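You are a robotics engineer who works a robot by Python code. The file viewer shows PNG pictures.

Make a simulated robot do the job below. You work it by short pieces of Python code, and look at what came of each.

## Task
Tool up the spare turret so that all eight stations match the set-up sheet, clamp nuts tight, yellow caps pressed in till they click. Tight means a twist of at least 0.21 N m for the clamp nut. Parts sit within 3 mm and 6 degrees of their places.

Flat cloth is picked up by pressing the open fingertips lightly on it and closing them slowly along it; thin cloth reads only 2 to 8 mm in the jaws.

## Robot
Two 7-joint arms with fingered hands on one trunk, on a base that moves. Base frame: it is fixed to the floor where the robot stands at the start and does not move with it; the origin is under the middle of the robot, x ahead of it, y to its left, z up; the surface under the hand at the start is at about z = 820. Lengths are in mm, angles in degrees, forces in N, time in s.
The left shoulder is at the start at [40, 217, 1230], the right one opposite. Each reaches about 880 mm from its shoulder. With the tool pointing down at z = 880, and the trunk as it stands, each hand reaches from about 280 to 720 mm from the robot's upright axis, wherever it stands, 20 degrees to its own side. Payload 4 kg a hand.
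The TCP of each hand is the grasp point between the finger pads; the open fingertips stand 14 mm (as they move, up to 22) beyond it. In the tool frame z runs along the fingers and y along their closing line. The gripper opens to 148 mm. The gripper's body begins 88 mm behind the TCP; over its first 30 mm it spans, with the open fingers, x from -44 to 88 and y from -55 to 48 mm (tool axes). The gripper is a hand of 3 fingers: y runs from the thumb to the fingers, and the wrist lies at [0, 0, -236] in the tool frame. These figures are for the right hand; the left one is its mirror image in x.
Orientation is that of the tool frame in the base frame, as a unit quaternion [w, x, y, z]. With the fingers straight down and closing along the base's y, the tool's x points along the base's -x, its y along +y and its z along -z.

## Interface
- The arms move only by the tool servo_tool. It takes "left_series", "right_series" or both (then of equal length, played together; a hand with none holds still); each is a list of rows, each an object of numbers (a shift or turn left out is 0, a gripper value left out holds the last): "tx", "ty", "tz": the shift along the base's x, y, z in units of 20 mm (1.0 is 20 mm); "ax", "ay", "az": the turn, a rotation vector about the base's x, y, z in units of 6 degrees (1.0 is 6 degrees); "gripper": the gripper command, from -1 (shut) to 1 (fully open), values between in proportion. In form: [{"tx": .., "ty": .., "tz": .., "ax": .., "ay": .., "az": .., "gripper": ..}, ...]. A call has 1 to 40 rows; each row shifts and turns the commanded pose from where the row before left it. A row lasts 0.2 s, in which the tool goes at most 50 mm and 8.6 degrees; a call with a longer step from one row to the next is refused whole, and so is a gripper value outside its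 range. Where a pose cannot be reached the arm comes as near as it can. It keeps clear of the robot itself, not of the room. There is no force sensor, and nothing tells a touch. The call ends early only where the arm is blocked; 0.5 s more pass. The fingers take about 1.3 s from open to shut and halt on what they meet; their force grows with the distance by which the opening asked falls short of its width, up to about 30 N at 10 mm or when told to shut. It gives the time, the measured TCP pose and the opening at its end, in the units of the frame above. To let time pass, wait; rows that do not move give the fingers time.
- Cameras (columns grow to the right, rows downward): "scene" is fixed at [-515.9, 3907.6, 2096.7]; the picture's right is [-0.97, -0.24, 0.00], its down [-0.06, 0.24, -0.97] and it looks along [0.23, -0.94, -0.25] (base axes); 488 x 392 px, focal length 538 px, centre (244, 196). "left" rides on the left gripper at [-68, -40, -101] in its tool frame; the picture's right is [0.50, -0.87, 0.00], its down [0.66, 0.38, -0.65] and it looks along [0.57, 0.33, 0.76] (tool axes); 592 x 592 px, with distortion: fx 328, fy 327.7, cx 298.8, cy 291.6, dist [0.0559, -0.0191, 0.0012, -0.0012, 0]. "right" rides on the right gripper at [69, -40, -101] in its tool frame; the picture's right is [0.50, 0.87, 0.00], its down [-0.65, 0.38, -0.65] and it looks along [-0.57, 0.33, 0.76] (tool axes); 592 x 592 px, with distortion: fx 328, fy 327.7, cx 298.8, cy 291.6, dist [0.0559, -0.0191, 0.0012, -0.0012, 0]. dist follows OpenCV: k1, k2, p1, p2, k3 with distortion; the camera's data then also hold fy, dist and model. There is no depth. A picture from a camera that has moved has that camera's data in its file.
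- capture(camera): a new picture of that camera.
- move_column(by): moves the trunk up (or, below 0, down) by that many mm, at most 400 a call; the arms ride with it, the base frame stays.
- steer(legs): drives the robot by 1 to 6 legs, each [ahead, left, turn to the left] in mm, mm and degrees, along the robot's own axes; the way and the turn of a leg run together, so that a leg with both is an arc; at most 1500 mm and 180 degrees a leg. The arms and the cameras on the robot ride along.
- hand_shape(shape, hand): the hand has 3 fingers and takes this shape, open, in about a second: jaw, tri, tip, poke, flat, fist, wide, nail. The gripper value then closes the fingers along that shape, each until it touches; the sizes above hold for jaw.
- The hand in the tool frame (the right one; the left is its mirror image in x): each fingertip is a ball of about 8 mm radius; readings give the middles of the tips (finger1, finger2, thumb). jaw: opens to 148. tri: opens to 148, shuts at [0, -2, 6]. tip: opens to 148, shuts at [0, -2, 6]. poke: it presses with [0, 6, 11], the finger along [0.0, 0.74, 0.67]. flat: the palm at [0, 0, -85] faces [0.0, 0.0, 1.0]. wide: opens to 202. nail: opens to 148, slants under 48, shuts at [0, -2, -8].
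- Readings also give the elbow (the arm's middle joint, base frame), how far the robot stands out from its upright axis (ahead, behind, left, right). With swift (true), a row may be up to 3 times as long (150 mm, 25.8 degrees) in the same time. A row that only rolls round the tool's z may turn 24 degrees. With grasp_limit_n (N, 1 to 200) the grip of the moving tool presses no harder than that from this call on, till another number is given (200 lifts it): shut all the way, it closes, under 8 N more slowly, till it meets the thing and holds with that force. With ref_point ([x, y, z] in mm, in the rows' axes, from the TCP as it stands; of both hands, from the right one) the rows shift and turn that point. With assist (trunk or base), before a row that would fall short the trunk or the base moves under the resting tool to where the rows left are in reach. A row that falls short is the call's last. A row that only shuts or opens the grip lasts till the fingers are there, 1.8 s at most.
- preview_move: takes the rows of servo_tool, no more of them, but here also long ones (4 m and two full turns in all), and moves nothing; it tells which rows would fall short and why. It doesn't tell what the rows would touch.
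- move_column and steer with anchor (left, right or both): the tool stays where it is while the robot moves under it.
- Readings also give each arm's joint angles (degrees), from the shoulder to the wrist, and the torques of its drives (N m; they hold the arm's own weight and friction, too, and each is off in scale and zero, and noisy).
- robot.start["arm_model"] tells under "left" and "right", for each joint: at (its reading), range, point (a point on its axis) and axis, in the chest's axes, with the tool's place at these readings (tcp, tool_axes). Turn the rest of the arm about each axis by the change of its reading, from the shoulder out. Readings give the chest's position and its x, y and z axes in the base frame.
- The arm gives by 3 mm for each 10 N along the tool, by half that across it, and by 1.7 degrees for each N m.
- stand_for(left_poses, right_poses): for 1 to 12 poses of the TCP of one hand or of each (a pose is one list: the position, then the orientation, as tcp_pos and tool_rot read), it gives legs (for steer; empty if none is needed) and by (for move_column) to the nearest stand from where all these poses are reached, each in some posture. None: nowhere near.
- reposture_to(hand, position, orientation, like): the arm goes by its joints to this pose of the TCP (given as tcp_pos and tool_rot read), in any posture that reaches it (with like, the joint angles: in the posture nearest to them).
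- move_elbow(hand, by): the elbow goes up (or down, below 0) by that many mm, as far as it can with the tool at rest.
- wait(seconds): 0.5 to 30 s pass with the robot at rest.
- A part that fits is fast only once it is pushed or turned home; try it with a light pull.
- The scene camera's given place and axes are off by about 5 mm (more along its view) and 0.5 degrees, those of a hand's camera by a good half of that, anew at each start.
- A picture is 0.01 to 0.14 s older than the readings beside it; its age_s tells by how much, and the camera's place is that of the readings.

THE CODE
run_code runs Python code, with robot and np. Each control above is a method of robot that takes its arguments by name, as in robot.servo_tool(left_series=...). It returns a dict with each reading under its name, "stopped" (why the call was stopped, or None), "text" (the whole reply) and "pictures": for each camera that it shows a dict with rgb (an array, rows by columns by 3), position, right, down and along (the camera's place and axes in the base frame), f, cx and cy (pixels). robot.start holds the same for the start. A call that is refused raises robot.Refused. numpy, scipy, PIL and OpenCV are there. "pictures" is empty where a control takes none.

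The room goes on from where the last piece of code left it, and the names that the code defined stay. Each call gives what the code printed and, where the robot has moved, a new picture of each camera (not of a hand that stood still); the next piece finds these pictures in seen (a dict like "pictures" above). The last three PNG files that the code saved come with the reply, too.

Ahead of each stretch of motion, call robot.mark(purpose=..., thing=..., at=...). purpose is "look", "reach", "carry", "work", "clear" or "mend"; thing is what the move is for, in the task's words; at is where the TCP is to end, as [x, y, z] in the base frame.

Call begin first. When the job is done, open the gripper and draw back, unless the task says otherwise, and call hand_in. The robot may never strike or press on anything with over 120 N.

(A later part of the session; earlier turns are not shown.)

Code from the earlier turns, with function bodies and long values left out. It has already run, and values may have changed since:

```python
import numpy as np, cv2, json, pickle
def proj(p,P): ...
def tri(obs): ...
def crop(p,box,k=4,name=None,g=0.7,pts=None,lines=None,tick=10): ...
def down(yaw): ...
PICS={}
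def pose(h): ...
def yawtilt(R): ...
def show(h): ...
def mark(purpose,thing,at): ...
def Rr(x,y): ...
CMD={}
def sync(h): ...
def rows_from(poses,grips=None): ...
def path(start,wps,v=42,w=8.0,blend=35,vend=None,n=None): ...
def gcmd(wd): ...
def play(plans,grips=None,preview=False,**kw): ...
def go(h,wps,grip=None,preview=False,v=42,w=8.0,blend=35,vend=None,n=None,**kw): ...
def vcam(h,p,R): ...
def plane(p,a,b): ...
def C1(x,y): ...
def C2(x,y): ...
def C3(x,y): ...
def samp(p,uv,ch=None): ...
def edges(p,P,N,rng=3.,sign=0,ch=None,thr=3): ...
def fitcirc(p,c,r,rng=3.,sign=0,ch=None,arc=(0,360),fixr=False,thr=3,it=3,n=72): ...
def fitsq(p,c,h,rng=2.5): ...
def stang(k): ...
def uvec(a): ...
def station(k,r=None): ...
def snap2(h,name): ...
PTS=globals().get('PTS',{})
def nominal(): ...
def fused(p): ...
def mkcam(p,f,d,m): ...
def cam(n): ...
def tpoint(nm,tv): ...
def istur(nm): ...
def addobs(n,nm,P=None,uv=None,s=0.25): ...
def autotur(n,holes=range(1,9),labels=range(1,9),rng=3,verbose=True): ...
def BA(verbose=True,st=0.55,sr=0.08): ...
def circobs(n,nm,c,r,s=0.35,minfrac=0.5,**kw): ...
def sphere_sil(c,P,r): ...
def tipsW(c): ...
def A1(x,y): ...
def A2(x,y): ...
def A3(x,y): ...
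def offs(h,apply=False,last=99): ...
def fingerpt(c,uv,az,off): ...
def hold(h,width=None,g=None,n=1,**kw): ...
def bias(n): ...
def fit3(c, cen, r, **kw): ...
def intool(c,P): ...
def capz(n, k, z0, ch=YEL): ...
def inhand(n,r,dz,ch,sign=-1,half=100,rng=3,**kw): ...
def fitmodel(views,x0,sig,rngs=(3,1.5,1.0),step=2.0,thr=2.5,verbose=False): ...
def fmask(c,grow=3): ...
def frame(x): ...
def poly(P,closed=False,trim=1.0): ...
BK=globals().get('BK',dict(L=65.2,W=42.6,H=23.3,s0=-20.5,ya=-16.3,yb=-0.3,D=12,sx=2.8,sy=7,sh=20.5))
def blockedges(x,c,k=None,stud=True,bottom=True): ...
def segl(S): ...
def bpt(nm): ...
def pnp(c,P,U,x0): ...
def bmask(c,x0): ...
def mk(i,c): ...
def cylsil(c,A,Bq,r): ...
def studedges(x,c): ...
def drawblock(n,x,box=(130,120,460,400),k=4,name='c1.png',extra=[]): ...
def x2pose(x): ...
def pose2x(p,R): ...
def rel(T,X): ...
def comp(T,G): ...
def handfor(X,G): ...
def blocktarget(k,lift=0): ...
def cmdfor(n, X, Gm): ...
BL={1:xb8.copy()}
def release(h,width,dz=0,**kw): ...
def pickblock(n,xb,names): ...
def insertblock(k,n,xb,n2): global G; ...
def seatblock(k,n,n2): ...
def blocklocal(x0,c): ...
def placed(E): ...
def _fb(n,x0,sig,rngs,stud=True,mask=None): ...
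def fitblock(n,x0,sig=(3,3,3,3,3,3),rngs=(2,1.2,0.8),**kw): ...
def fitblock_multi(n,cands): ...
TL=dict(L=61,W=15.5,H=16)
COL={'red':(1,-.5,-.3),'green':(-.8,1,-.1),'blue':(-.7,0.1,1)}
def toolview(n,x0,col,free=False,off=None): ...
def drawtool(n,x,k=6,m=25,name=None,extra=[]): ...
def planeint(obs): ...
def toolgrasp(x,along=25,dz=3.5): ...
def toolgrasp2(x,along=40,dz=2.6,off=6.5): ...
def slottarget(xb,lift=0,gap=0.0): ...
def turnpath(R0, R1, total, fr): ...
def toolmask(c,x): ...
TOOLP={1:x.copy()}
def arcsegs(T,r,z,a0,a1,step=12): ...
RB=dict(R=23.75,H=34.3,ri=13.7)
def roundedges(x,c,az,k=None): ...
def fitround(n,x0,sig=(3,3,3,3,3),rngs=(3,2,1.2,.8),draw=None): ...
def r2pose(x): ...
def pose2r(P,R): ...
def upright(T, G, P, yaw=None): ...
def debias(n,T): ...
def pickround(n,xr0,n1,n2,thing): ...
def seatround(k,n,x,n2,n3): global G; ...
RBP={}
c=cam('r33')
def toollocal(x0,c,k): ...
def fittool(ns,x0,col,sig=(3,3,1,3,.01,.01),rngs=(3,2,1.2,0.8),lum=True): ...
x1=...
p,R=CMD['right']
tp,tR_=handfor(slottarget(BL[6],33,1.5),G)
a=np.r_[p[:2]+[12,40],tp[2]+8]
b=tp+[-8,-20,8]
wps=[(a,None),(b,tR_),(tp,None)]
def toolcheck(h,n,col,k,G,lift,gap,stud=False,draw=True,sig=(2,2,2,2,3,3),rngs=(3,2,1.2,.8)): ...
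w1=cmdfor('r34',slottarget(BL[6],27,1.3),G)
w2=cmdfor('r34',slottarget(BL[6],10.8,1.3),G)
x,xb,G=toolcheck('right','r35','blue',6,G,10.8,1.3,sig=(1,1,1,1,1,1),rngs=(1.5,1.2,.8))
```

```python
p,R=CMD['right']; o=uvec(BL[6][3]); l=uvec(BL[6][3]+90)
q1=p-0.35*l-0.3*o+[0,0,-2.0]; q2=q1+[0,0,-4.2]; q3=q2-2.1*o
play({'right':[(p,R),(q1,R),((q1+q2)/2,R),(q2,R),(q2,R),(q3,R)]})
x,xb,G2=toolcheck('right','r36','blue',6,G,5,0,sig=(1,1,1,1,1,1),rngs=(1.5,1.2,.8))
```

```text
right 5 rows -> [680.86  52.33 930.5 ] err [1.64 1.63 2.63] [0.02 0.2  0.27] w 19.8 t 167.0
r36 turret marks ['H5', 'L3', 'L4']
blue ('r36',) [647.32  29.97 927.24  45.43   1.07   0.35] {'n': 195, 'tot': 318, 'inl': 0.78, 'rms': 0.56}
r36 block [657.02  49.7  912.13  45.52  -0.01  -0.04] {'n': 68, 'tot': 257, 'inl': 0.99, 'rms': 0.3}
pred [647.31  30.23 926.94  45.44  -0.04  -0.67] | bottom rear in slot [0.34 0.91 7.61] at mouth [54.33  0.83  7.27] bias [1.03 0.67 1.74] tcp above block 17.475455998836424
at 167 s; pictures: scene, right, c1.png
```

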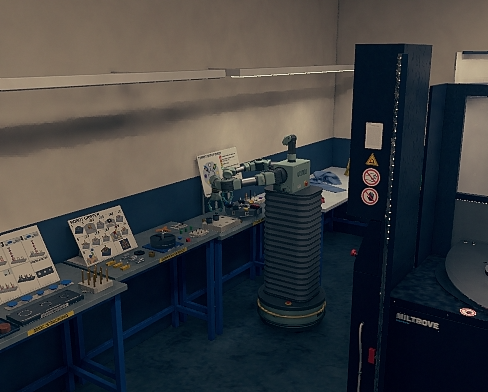

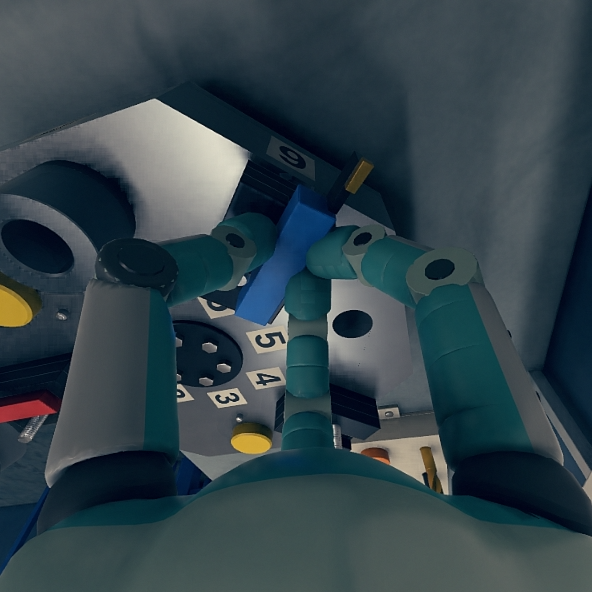

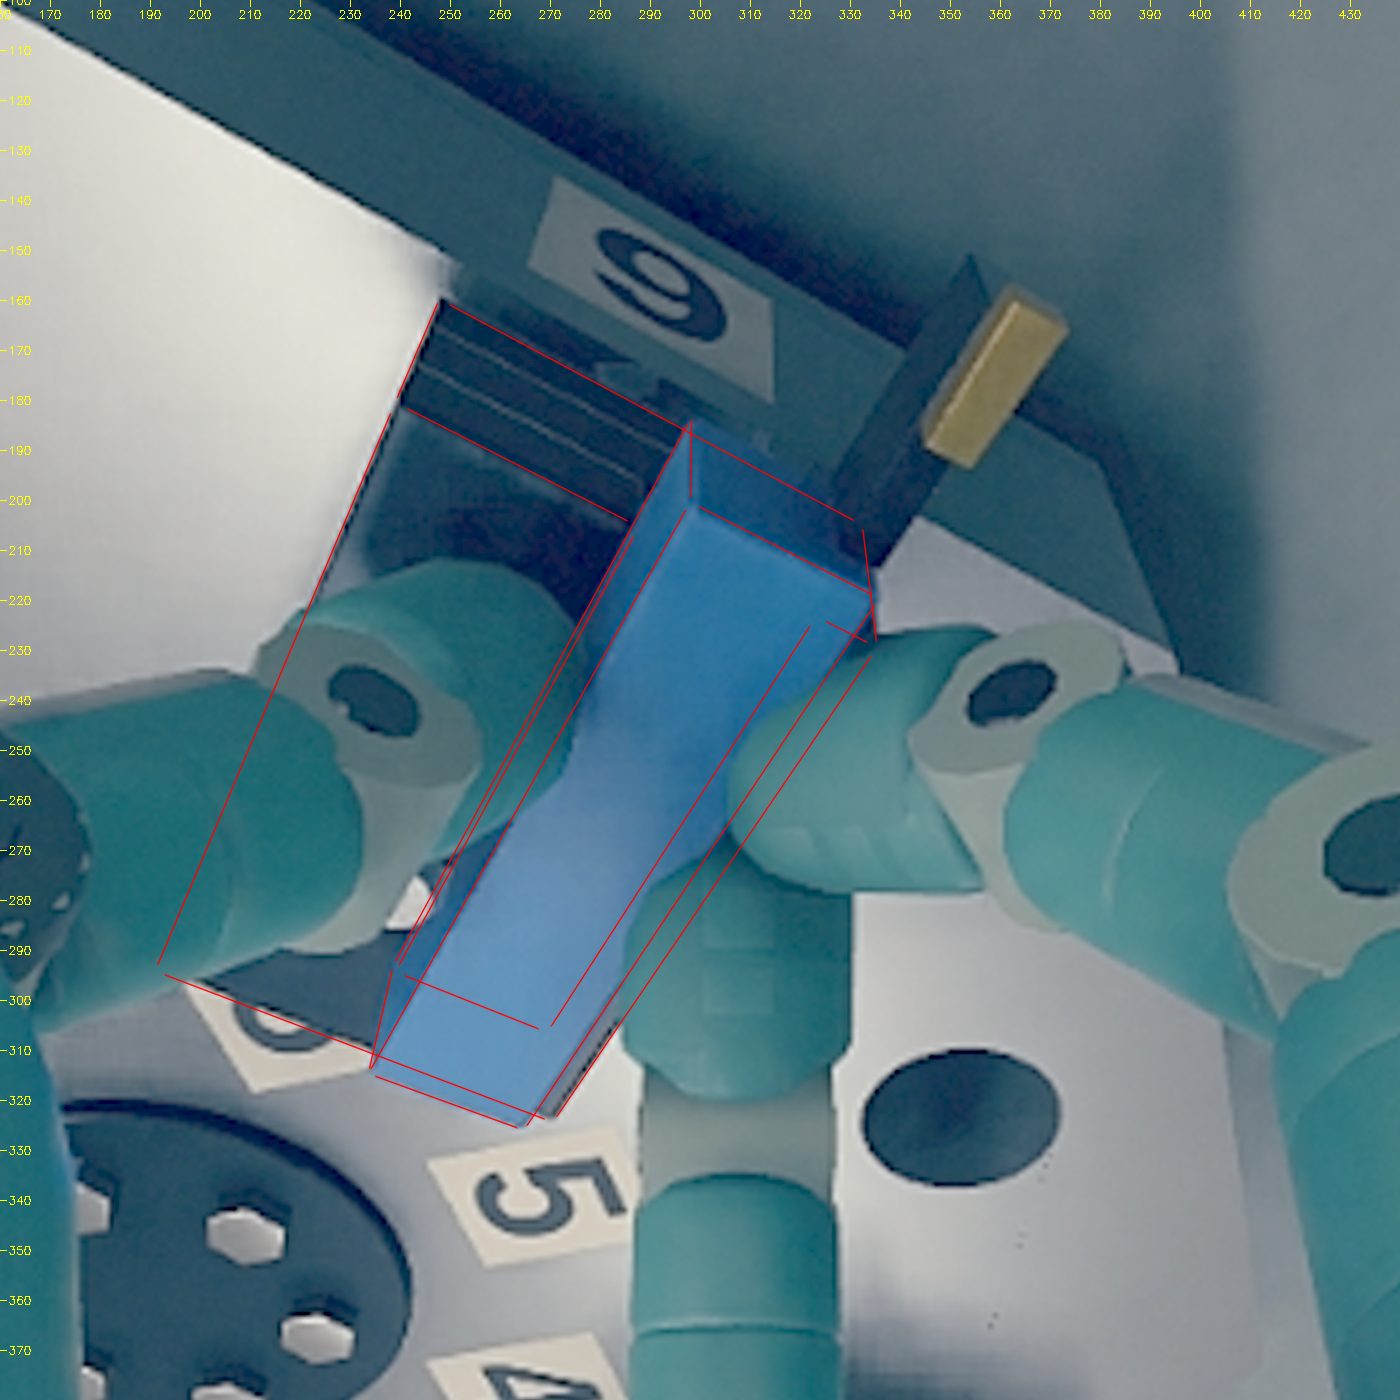

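```python
p,R=CMD['right']
q1=p-0.7*l+0.6*o+[0,0,0.8]; q2=p-1.25*l+0.8*o
play({'right':[(p,R),(q1,R),(q2,R)]})
x,xb,G2=toolcheck('right','r37','blue',6,G2,5,0,sig=(1,1,1,1,1,1),rngs=(1.5,1.2,.8))
```

```text
right 2 rows -> [681.25  52.15 930.6 ] err [0.57 1.77 2.73] [0.02 0.2  0.27] w 19.9 t 167.5
r37 turret marks ['H5', 'L3', 'L4']
blue ('r37',) [647.78  29.87 927.39  45.46   1.17   0.3 ] {'n': 195, 'tot': 318, 'inl': 0.75, 'rms': 0.59}
r37 block [657.03  49.68 912.11  45.51  -0.01  -0.04] {'n': 72, 'tot': 257, 'inl': 0.99, 'rms': 0.28}
pred [647.75  29.76 927.32  45.41   1.08   0.37] | bottom rear in slot [0.6  0.55 7.78] at mouth [54.6   0.51  7.51] bias [0.01 0.77 1.81] tcp above block 17.56979630845683
at 168 s; pictures: scene, c1.png
```

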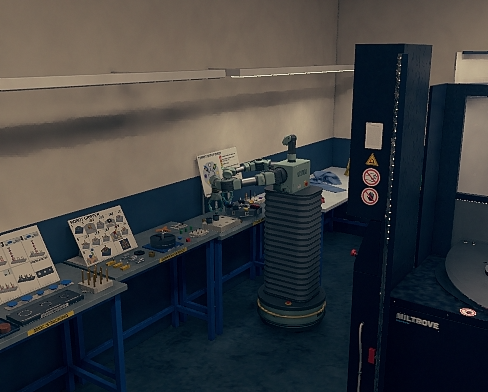

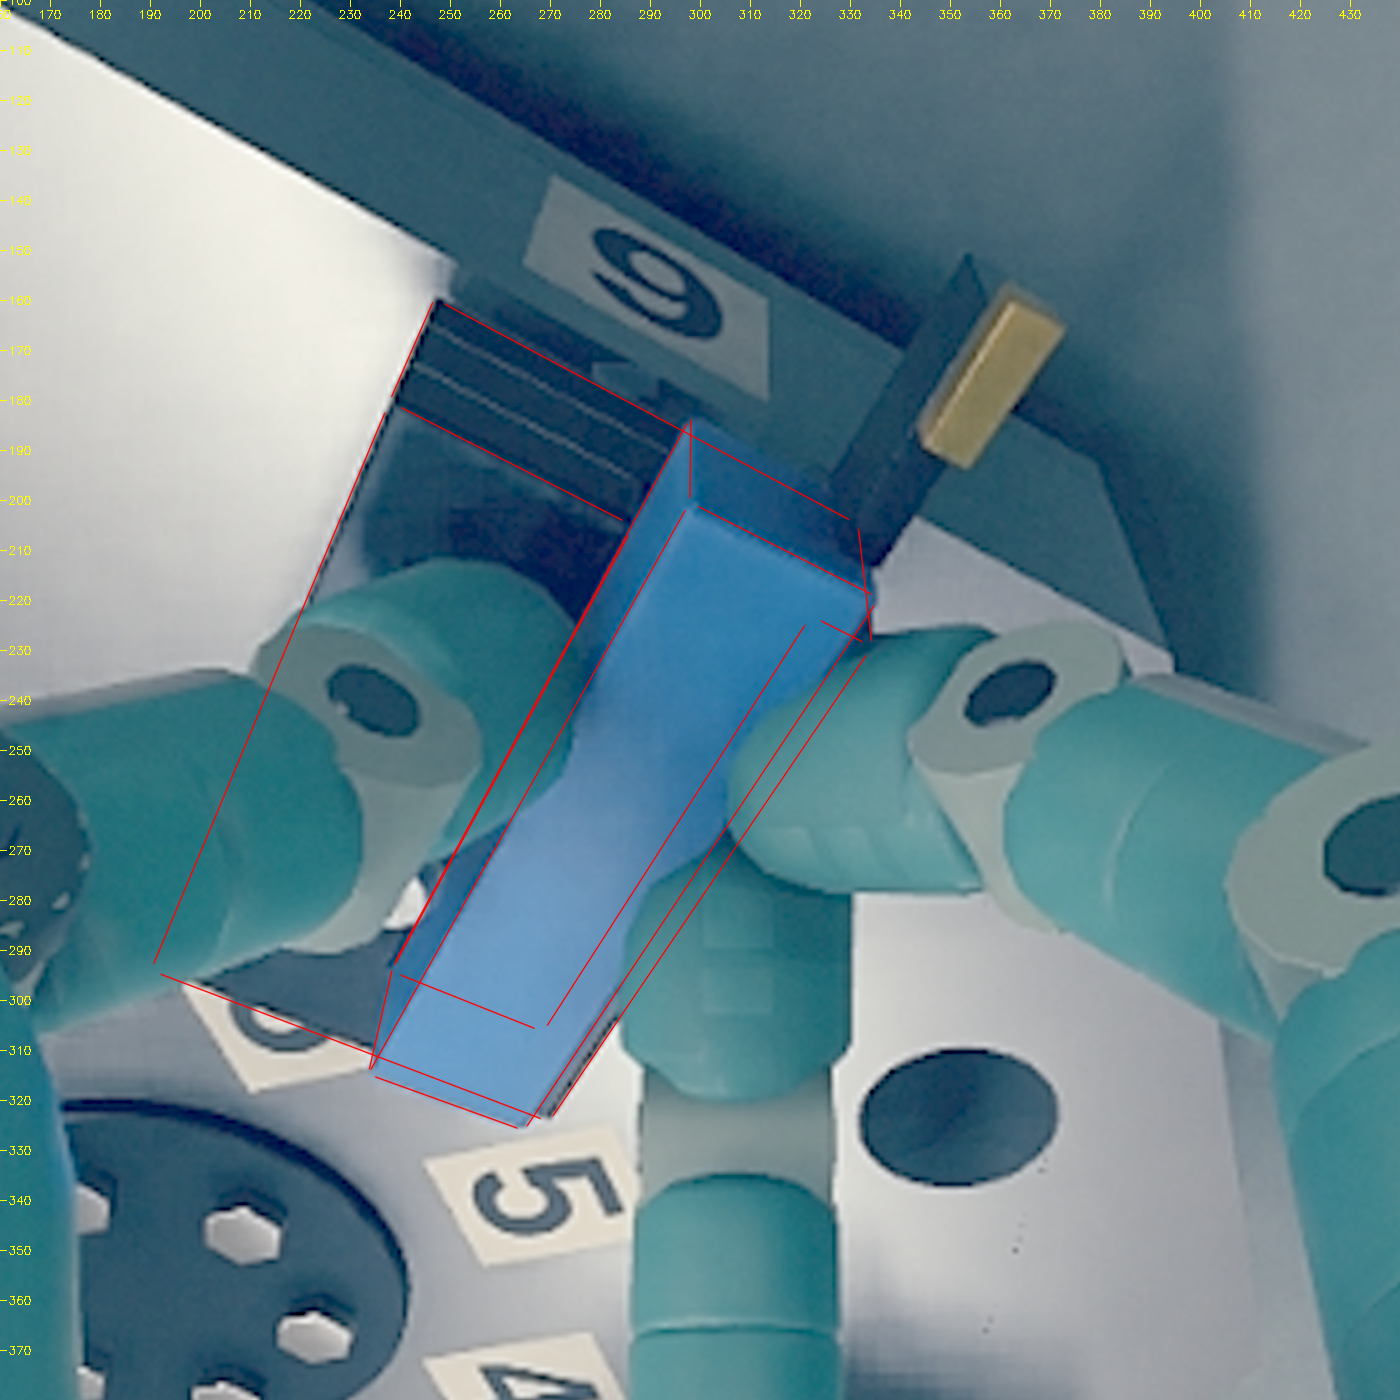

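```python
p,R=CMD['right']
q1=p+0.45*l+0.5*o+[0,0,2.4]
play({'right':[(p,R),(q1,R)]})
x,xb,G2=toolcheck('right','r38','blue',6,G2,5,0,sig=(1,1,1,1,1,1),rngs=(1.5,1.2,.8),draw=False)
```

```text
right 1 rows -> [682.31  51.57 929.8 ] err [ 1.6   0.53 -0.47] [0.06 0.35 0.27] w 19.9 t 168.3
r38 turret marks ['H5', 'L3', 'L4', 'L5']
blue ('r38',) [648.4   29.45 926.71  45.41   0.52  -0.24] {'n': 173, 'tot': 318, 'inl': 0.79, 'rms': 0.54}
r38 block [657.01  49.83 912.19  45.34   0.    -0.04] {'n': 59, 'tot': 257, 'inl': 1.0, 'rms': 0.27}
pred [648.56  29.4  927.41  45.48   1.15   0.38] | bottom rear in slot [ 0.82 -0.54  7.02] at mouth [54.82 -0.48  7.25] bias [ 0.76 -0.35 -0.63] tcp above block 17.452333538598282
at 168 s; pictures: scene
```

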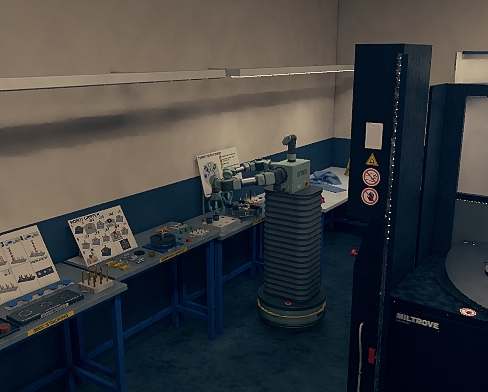

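```python
p,R=CMD['right']
q1=p+0.25*l+[0,0,-1.0]; q2=q1+[0,0,-1.6]
play({'right':[(p,R),(q1,R),(q2,R)]})
x,xb,G2=toolcheck('right','r39','blue',6,G2,5,0,sig=(1,1,1,1,1,1),rngs=(1.5,1.2,.8))
```

```text
right 2 rows -> [684.33  51.57 927.6 ] err [ 3.8   0.34 -0.07] [0.12 0.26 0.27] w 19.9 t 168.9
r39 turret marks ['H5', 'L3', 'L4', 'L5']
blue ('r39',) [648.76  29.61 925.15  45.48   0.52  -0.24] {'n': 192, 'tot': 318, 'inl': 0.73, 'rms': 0.61}
r39 block [657.03  49.55 912.1   45.48  -0.    -0.04] {'n': 70, 'tot': 257, 'inl': 0.96, 'rms': 0.39}
pred [648.76  29.64 925.17  45.45   0.53  -0.27] | bottom rear in slot [ 1.35 -0.42  5.55] at mouth [55.35 -0.42  5.78] bias [ 1.28 -0.31  0.45] tcp above block 16.012025592739178
at 169 s; pictures: scene, c1.png
```

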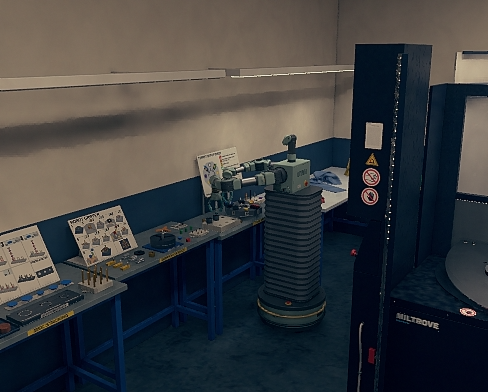

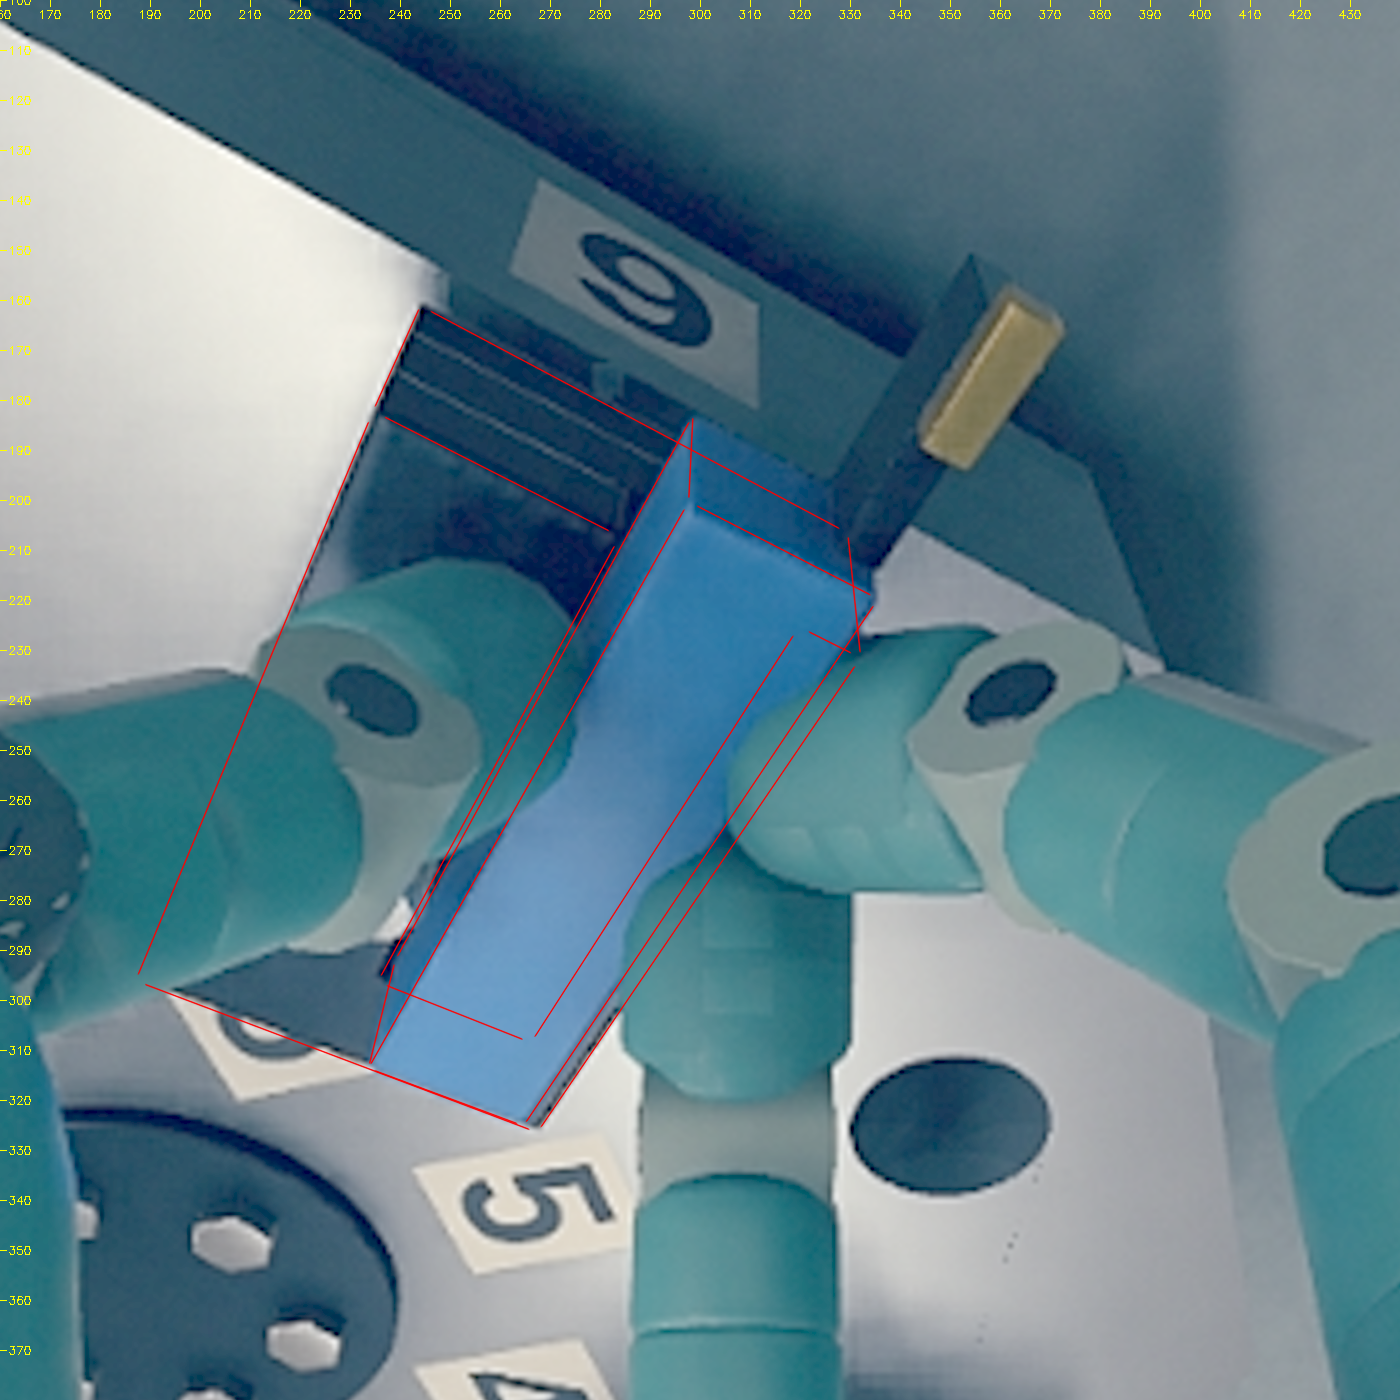

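```python
p,R=CMD['right']
mark('work','blue tool: slide against the stop',p-2.3*o)
play({'right':[(p,R),(p-1.2*o+[0,0,0.4],R),(p-2.4*o+[0,0,0.5],R)]})
mark('clear','blue tool in station 6',p)
hold('right',36,grasp_limit_n=200)
c0=cam('r39'); Gs=rel(pose('right'),slottarget(BL[6],0,0.5))
x,xb,_=toolcheck('right','r40','blue',6,Gs,0,0,stud=True,sig=(2,2,.4,1,.5,.5),rngs=(3,2,1.2,.8))
```

```text
right 2 rows -> [681.35  50.69 927.8 ] err [ 2.51  1.17 -0.37] [0.08 0.1  0.27] w 19.9 t 169.5
right grip -> 36.2 [[21.3, 13.3, 6.1], [-24.2, 14.4, 6.8], [0.7, -26.4, 5.8]] None t 171.1
r40 turret marks ['H5', 'L3', 'L4']
blue ('r40',) [647.93  30.01 919.78  45.5   -0.48   0.31] {'n': 247, 'tot': 318, 'inl': 0.83, 'rms': 0.52}
r40 block [657.1   49.66 912.04  45.55   0.02  -0.05] {'n': 142, 'tot': 297, 'inl': 0.88, 'rms': 0.47}
pred [647.07  29.93 920.56  45.17  -0.12   0.03] | bottom rear in slot [0.77 0.17 0.24] at mouth [54.77  0.13 -0.05] bias [ 0.53  0.07 -0.41] tcp above block 15.724448898390847
at 171 s; pictures: scene, right, c1.png
```

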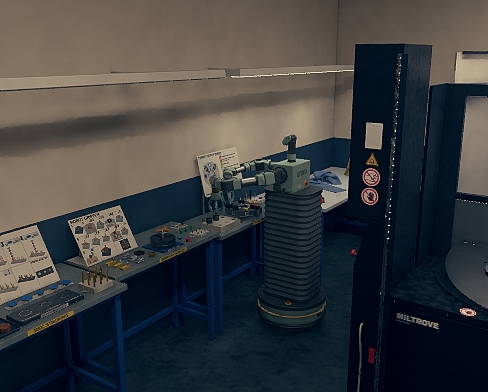

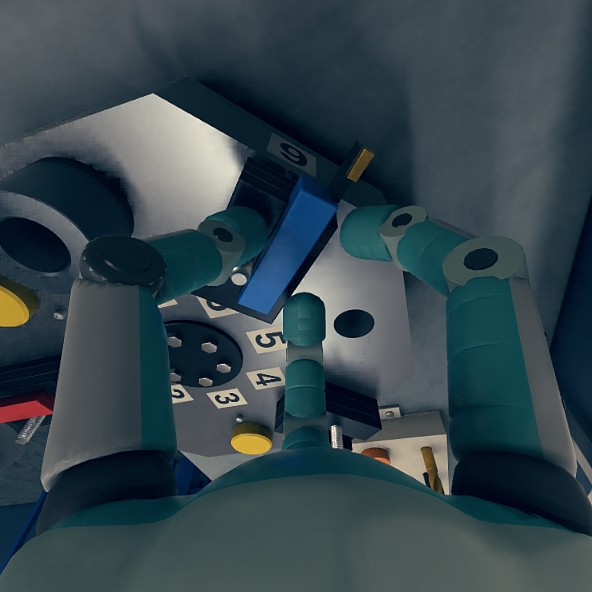

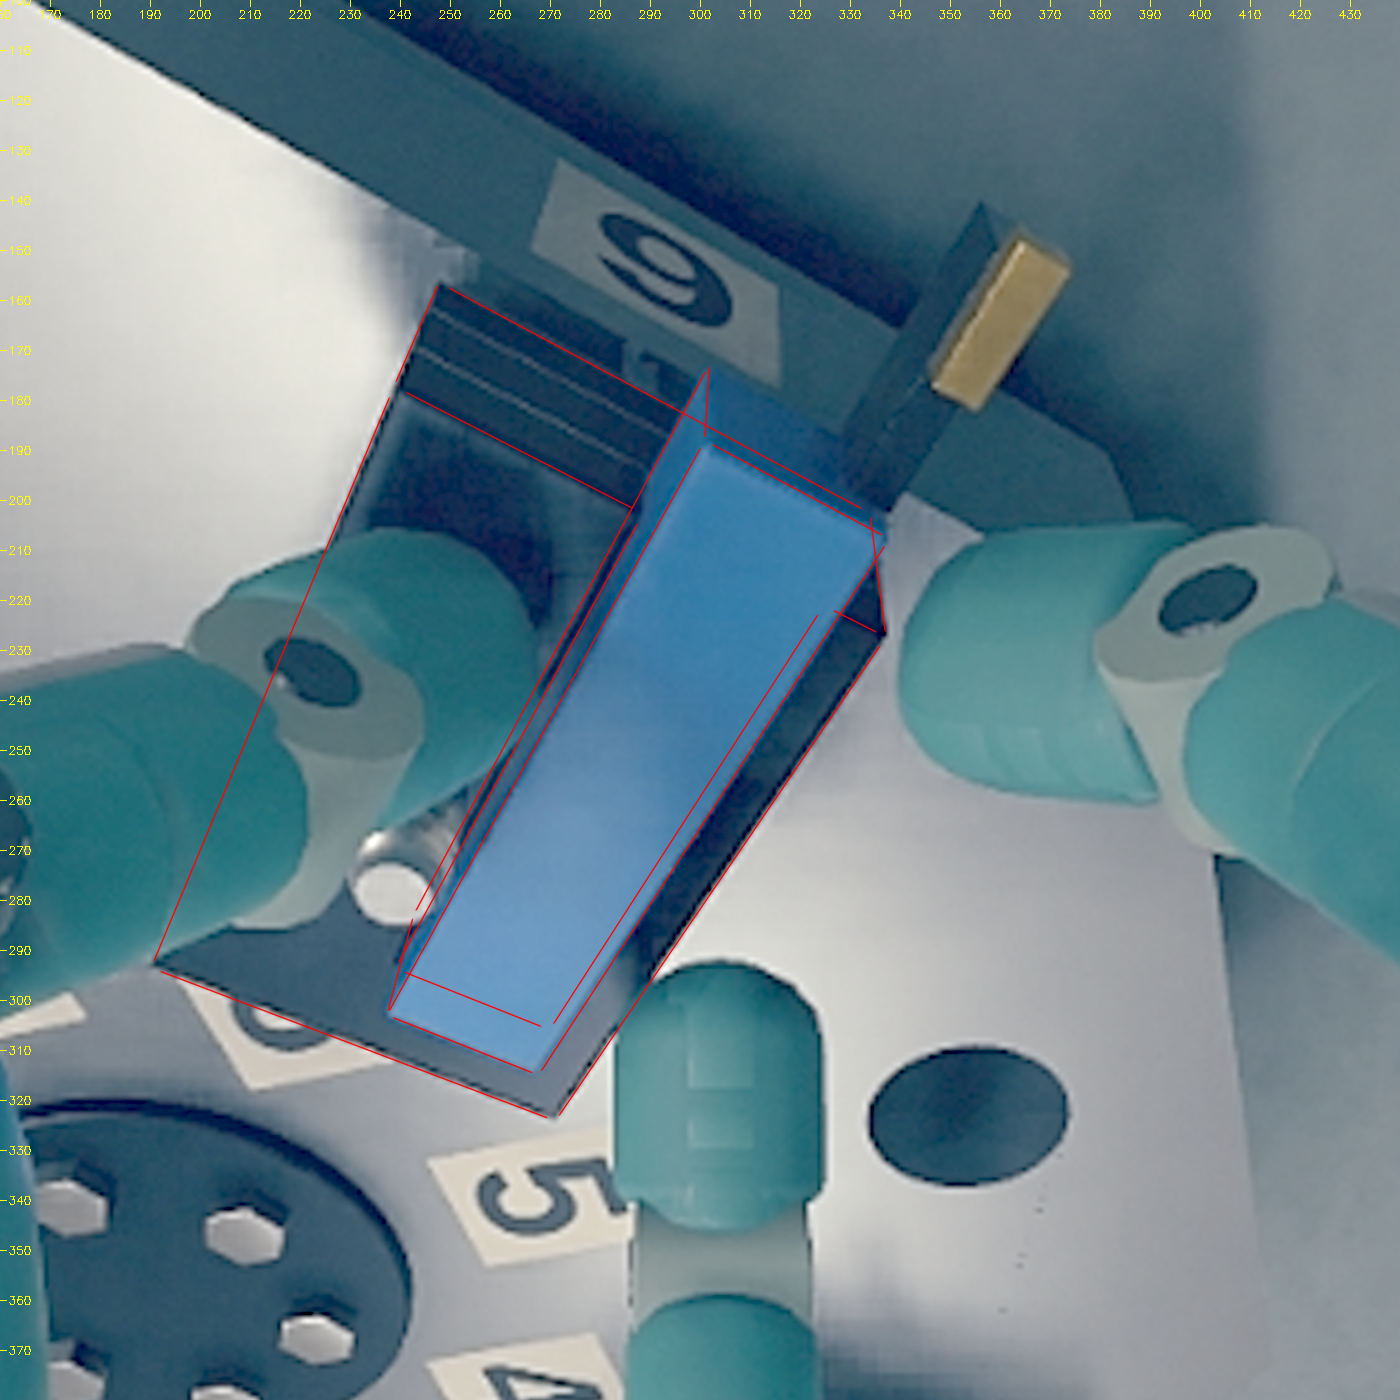

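```python
BL[6]=np.r_[657.1,49.8,912.2,45.4,0,0]; TOOLP[6]=x.copy()
cs=cam('sheet'); cl=cam('sheet_l'); Tp,TR=cl['T']
def box(c,hw,hh,d0,d1):
    o=c['position'];P=lambda a,b,d:o+a*hw*c['right']+b*hh*c['down']+d*c['along']
    L=[[P(-1,-1,d),P(1,-1,d),P(1,1,d),P(-1,1,d),P(-1,-1,d)] for d in(d0,d1)]+[[P(a,b,d0),P(a,b,d1)] for a in(-1,1) for b in(-1,1)]
    return L
crop(cs,(400,170,540,290),10,'c1.png',g=0.6,lines=box(cl,13,13,-4,-26),pts=[cl['position']])
print(intool(cl,cl['position']),np.linalg.norm(cl['position']-cs['position']))
# points on the sheet
def Sh(x,y):
    O=np.array([752,-291,992.]); up=np.array([78,0,348.]);up/=np.linalg.norm(up)
    return proj(PICS['sheet'],O+(560-0.4*x)*np.array([0,1,0])+(400-0.4*y)*up)
print('drill symbol',tri([(cam('start_right'),Rr(446,1042)),(cam('a_r'),(428,447)),(cs,Sh(559,717))]))
print('label 6',tri([(cam('a_r'),(363,441)),(cs,Sh(800,676))]))
print('cap 8',tri([(cam('start_right'),Rr(628,1127)),(cs,Sh(294,718))]))
```

```text
[-65.48 -39.76 -96.78] 311.33456386742506
drill symbol (array([ 782.14,   50.89, 1100.51]), [0.8, 0.3, 0.7])
label 6 (array([ 785.81,  -48.95, 1115.73]), [0.1, 0.1])
cap 8 (array([ 797.49,  174.67, 1092.57]), [0.4, 0.4])
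at 171 s; pictures: c1.png
```

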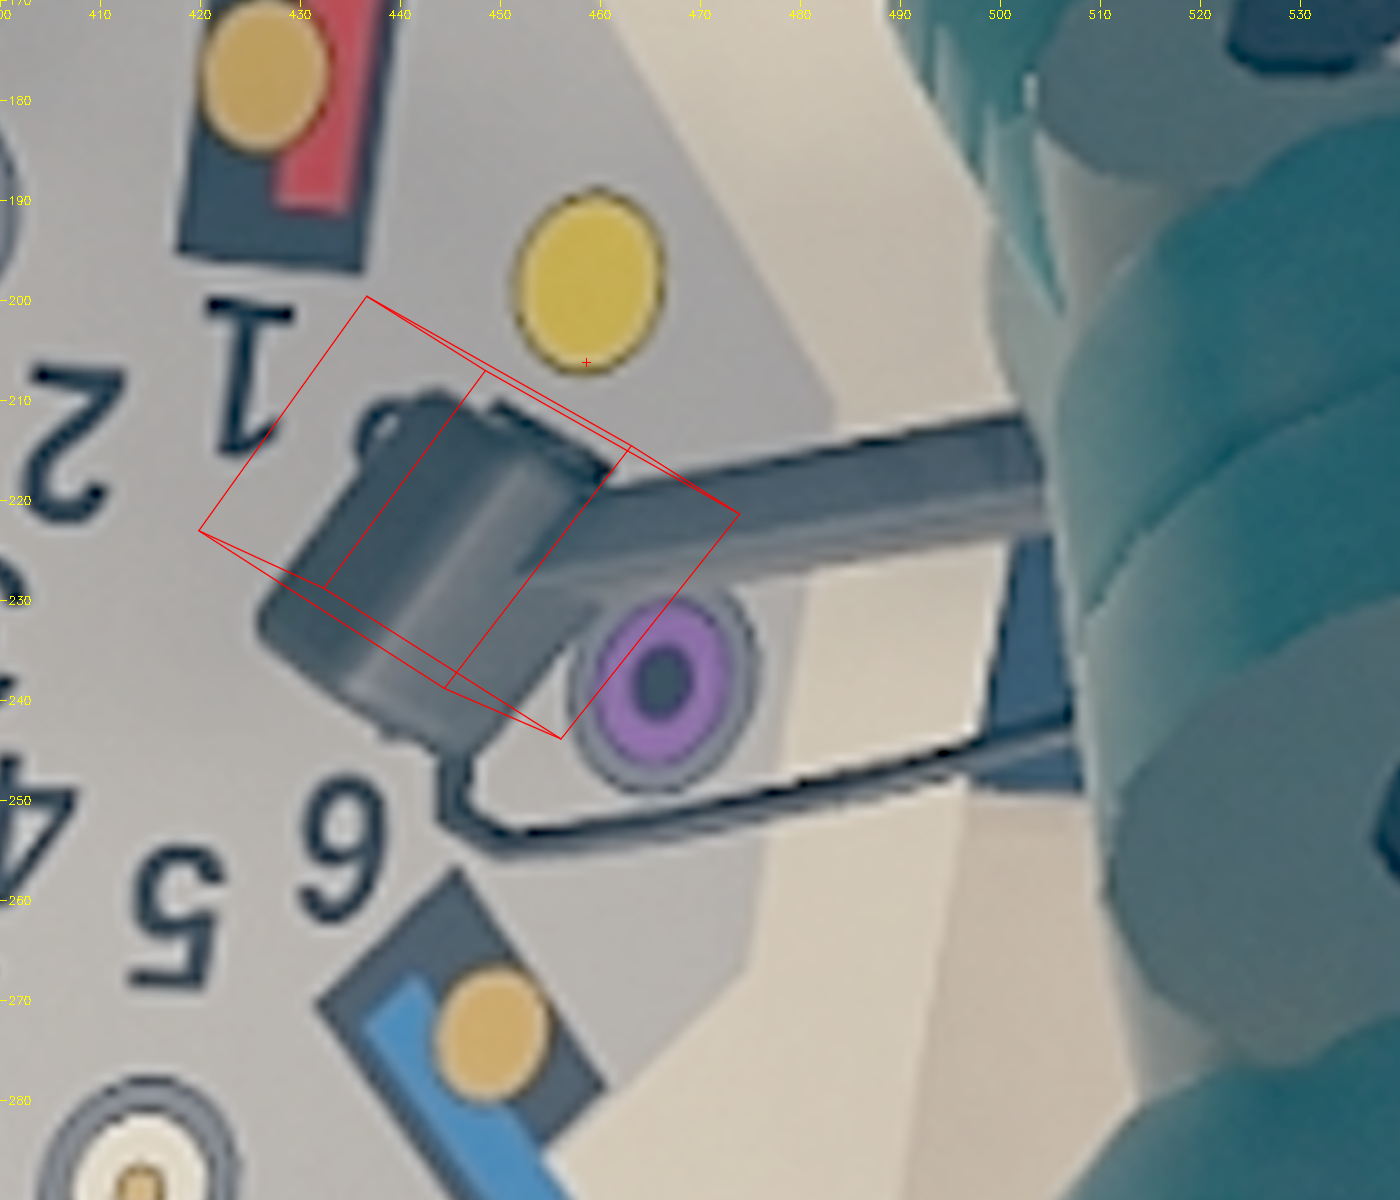

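```python
p,R=CMD['right']; tR=np.r_[PTS['nutC'][:2],880.]
mark('reach','nut for station 1',tR)
go('right',[(np.r_[p[:2],968],None),(np.r_[tR[:2]+[2,4],962],down(240)),(tR,None)],grip=gcmd(41),v=42,blend=22)
r41=snap2('right','r41'); show('right')
xr0=fitround('l28',np.array([588,335.3,895.7,0,0]),sig=(3,3,.5,.2,.2))
G=pickround('l28',xr0,'l29','l30','round block for station 5')
```

```text
right 12 rows -> [ 574.77 -220.2   880.8 ] err [ 0.67 -0.44  0.8 ] [-0.15  0.18  0.24] w 41.7 t 174.1
right pos [ 574.77 -220.2   880.8 ] yaw,tilt (-119.8, array([-0.2, -0.1])) w 41.7 J [89.9, 39.7, -111.6, 106.7, -120.2, 82.3, -105.4] stop None t 174.1
l28 round [587.96 336.07 896.    -0.09   0.06] {'n': 159, 'tot': 164, 'inl': 0.81, 'rms': 0.6}
left 5 rows -> [589.38 337.   891.6 ] err [1.64 2.12 0.87] [-0.06 -0.1   0.18] w 63.6 t 176.4
left grip -> 43.1 [[-25.2, 14.1, 5.5], [25.8, 14.6, 5.1], [0.1, -27.6, 5.5]] None t 177.8
l29 round [587.28 335.15 895.13   0.26  -0.57] {'n': 121, 'tot': 164, 'inl': 0.91, 'rms': 0.44}
left 5 rows -> [588.25 336.91 941.9 ] err [0.5  2.03 1.17] [-0.06 -0.1   0.18] w 43.0 t 179.4
l30 round [587.17 334.61 945.96   0.38  -0.41] {'n': 123, 'tot': 164, 'inl': 0.95, 'rms': 0.4}
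[ 1.24  1.27 -4.59] [[-25.2, 14.1, 5.5], [25.8, 14.6, 5.1], [0.2, -27.5, 4.5]]
at 179 s; pictures: scene, right, left, c1.png
```

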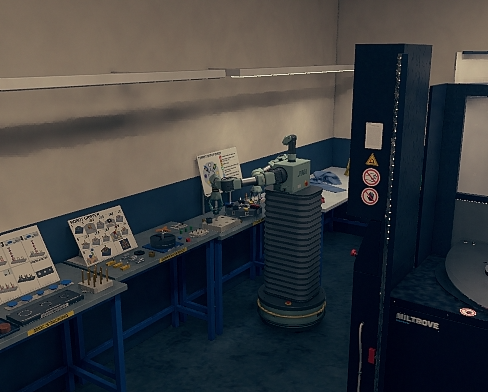

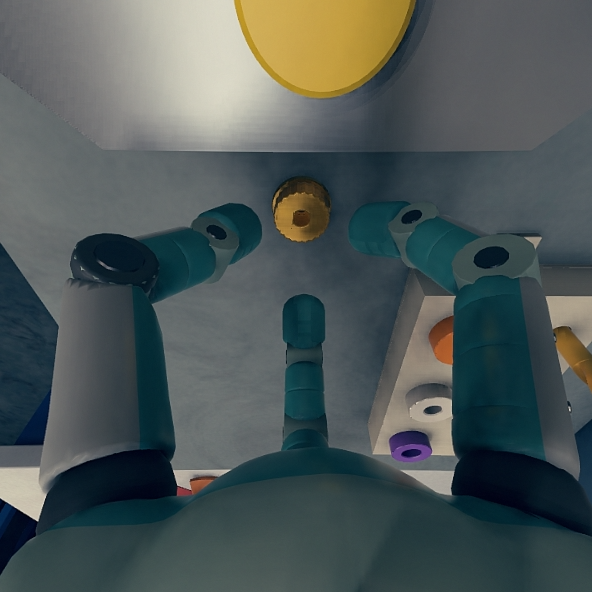

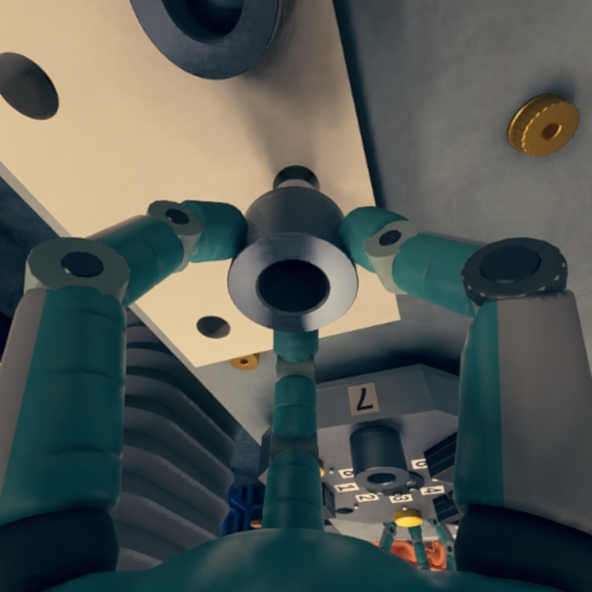

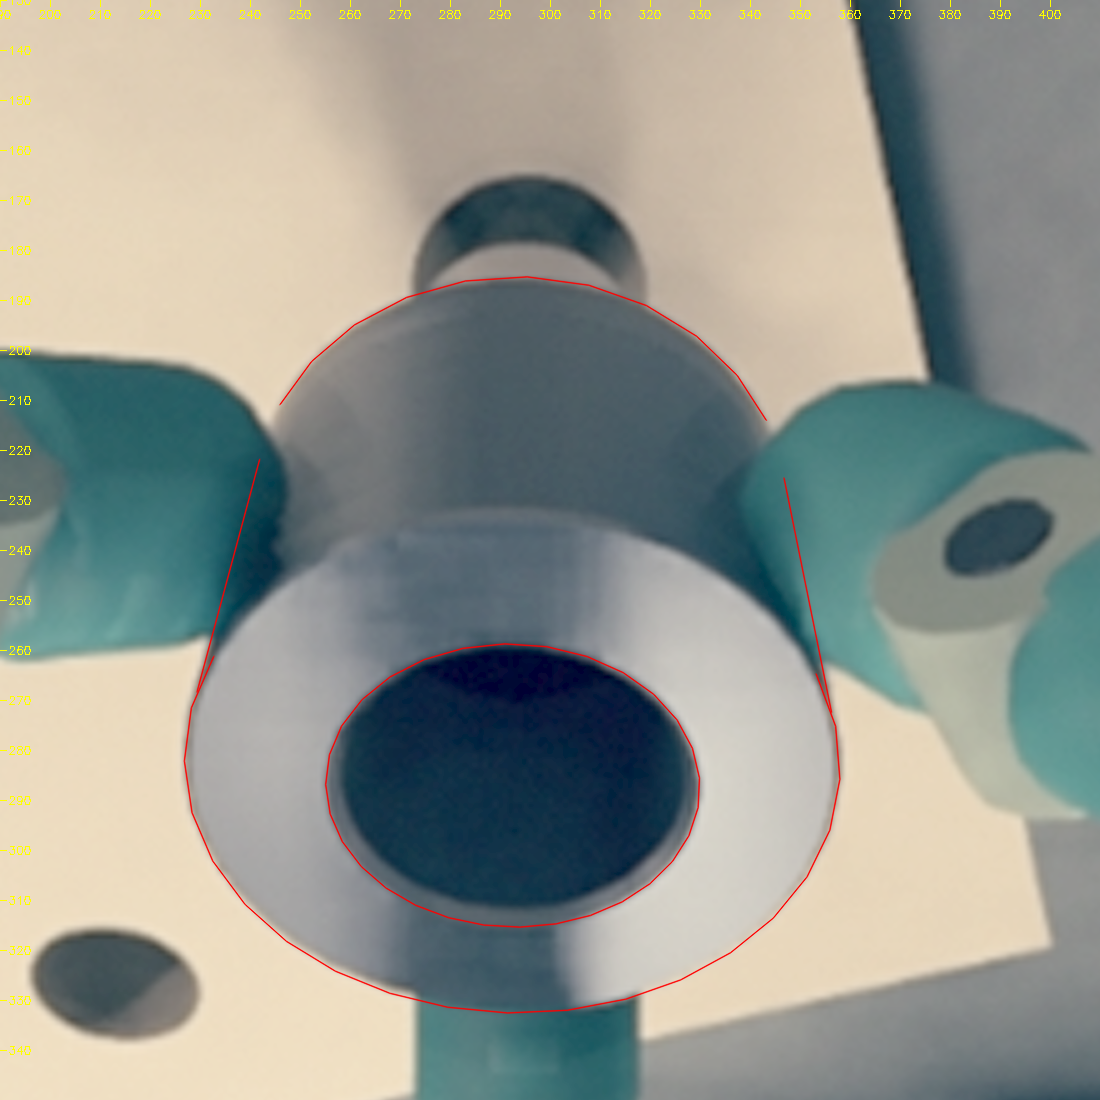

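```python
c=cam('l30'); G=(G[0],c['T'][1].inv()*r2pose([0,0,0,0.2,-0.2])[1])
tp,tR_=upright(c['T'],G,station(5)+[0,0,RB['H']+42],yaw=150); tp=tp-[0.7,0.7,0.5]; p=CMD['left'][0]
mark('carry','round block to station 5',tp)
go('left',[(np.r_[p[:2]+[25,-90],1010],down(112)),(np.r_[tp[:2]+[-2,6],1014],tR_),(tp,None)],v=40,blend=22)
l31=snap2('left','l31'); autotur('l31'); BA(0); c=cam('l31')
x=fitround('l31',pose2r(*comp(c['T'],G)),draw='c1.png'); print(station(5),bias('l31')); show('left')
```

```text
left 13 rows -> [691.16 -22.15 962.2 ] err [2.29 1.4  0.85] [-0.02  0.23  0.1 ] w 43.3 t 182.8
l31 turret marks ['L3', 'L5']
l31 round [690.93 -25.38 966.76   0.74   0.27] {'n': 117, 'tot': 164, 'inl': 0.97, 'rms': 0.35}
[690.01 -24.51 888.3 ] [1.65 0.34 1.08]
left pos [691.16 -22.15 962.2 ] yaw,tilt (150.1, array([-0.1, -0.3])) w 43.3 J [82.7, 5.1, -80.5, 64.1, -139.0, 115.7, 79.4] stop None t 182.8
at 183 s; pictures: scene, left, c1.png
```

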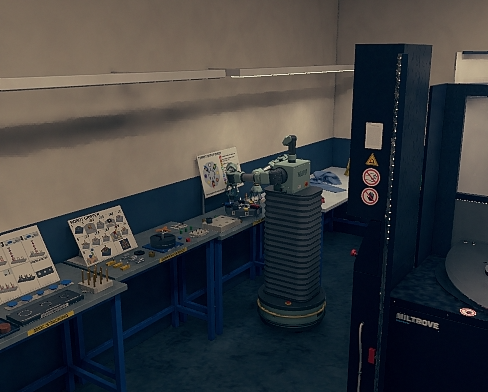

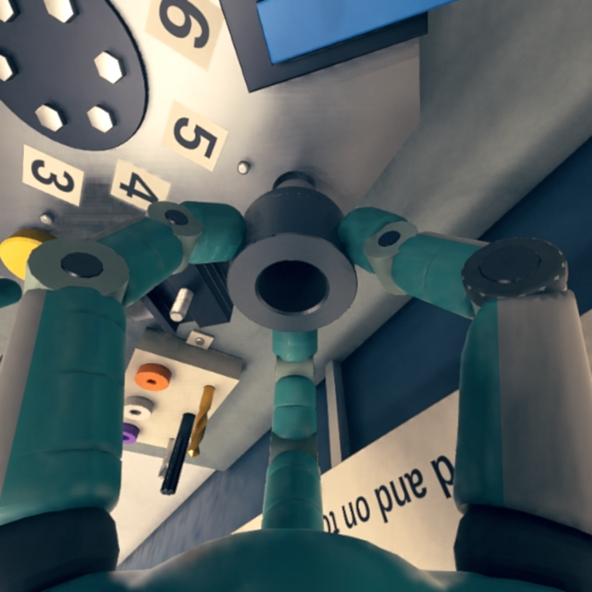

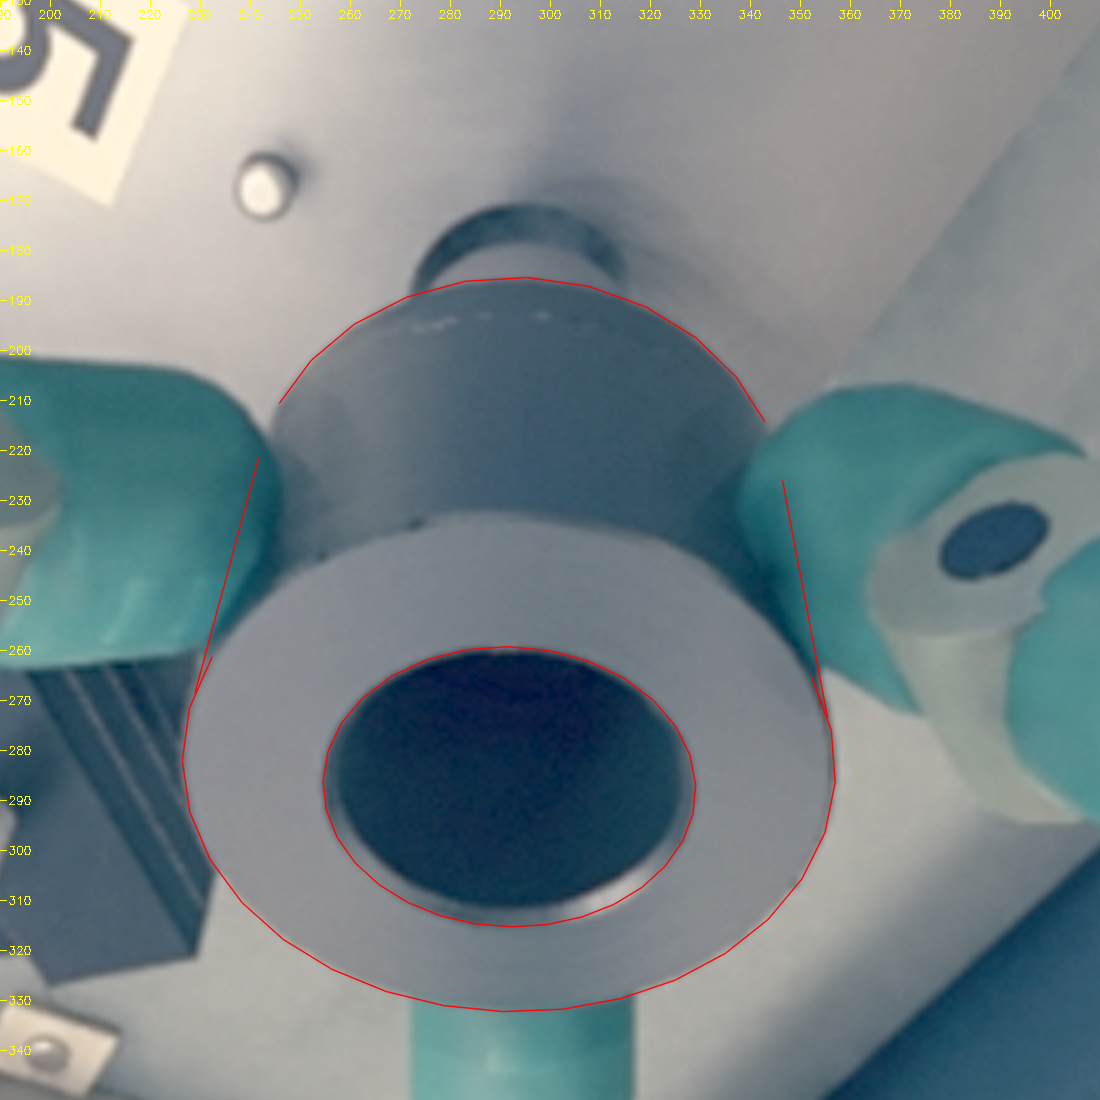

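```python
RBP[5]=seatround(5,'l31',x,'l32','l33')
```

```text
left 4 rows -> [691.8  -22.45 942.6 ] err [3.85 0.26 1.58] [0.11 0.27 0.31] w 43.3 t 184.7
lag [0.13 0.16 0.04]
left 5 rows -> [689.99 -22.46 919.1 ] err [2.04 0.24 3.58] [-0.13  0.18  0.35] w 43.3 t 185.8
l33 turret marks []
l33 round [690.19 -24.73 923.44   0.18   0.6 ] {'n': 122, 'tot': 164, 'inl': 0.93, 'rms': 0.4}
place [690.01 -24.51 924.45] T-cmd [1.55 0.38 3.66]
at 186 s; pictures: scene, left, c1.png
```

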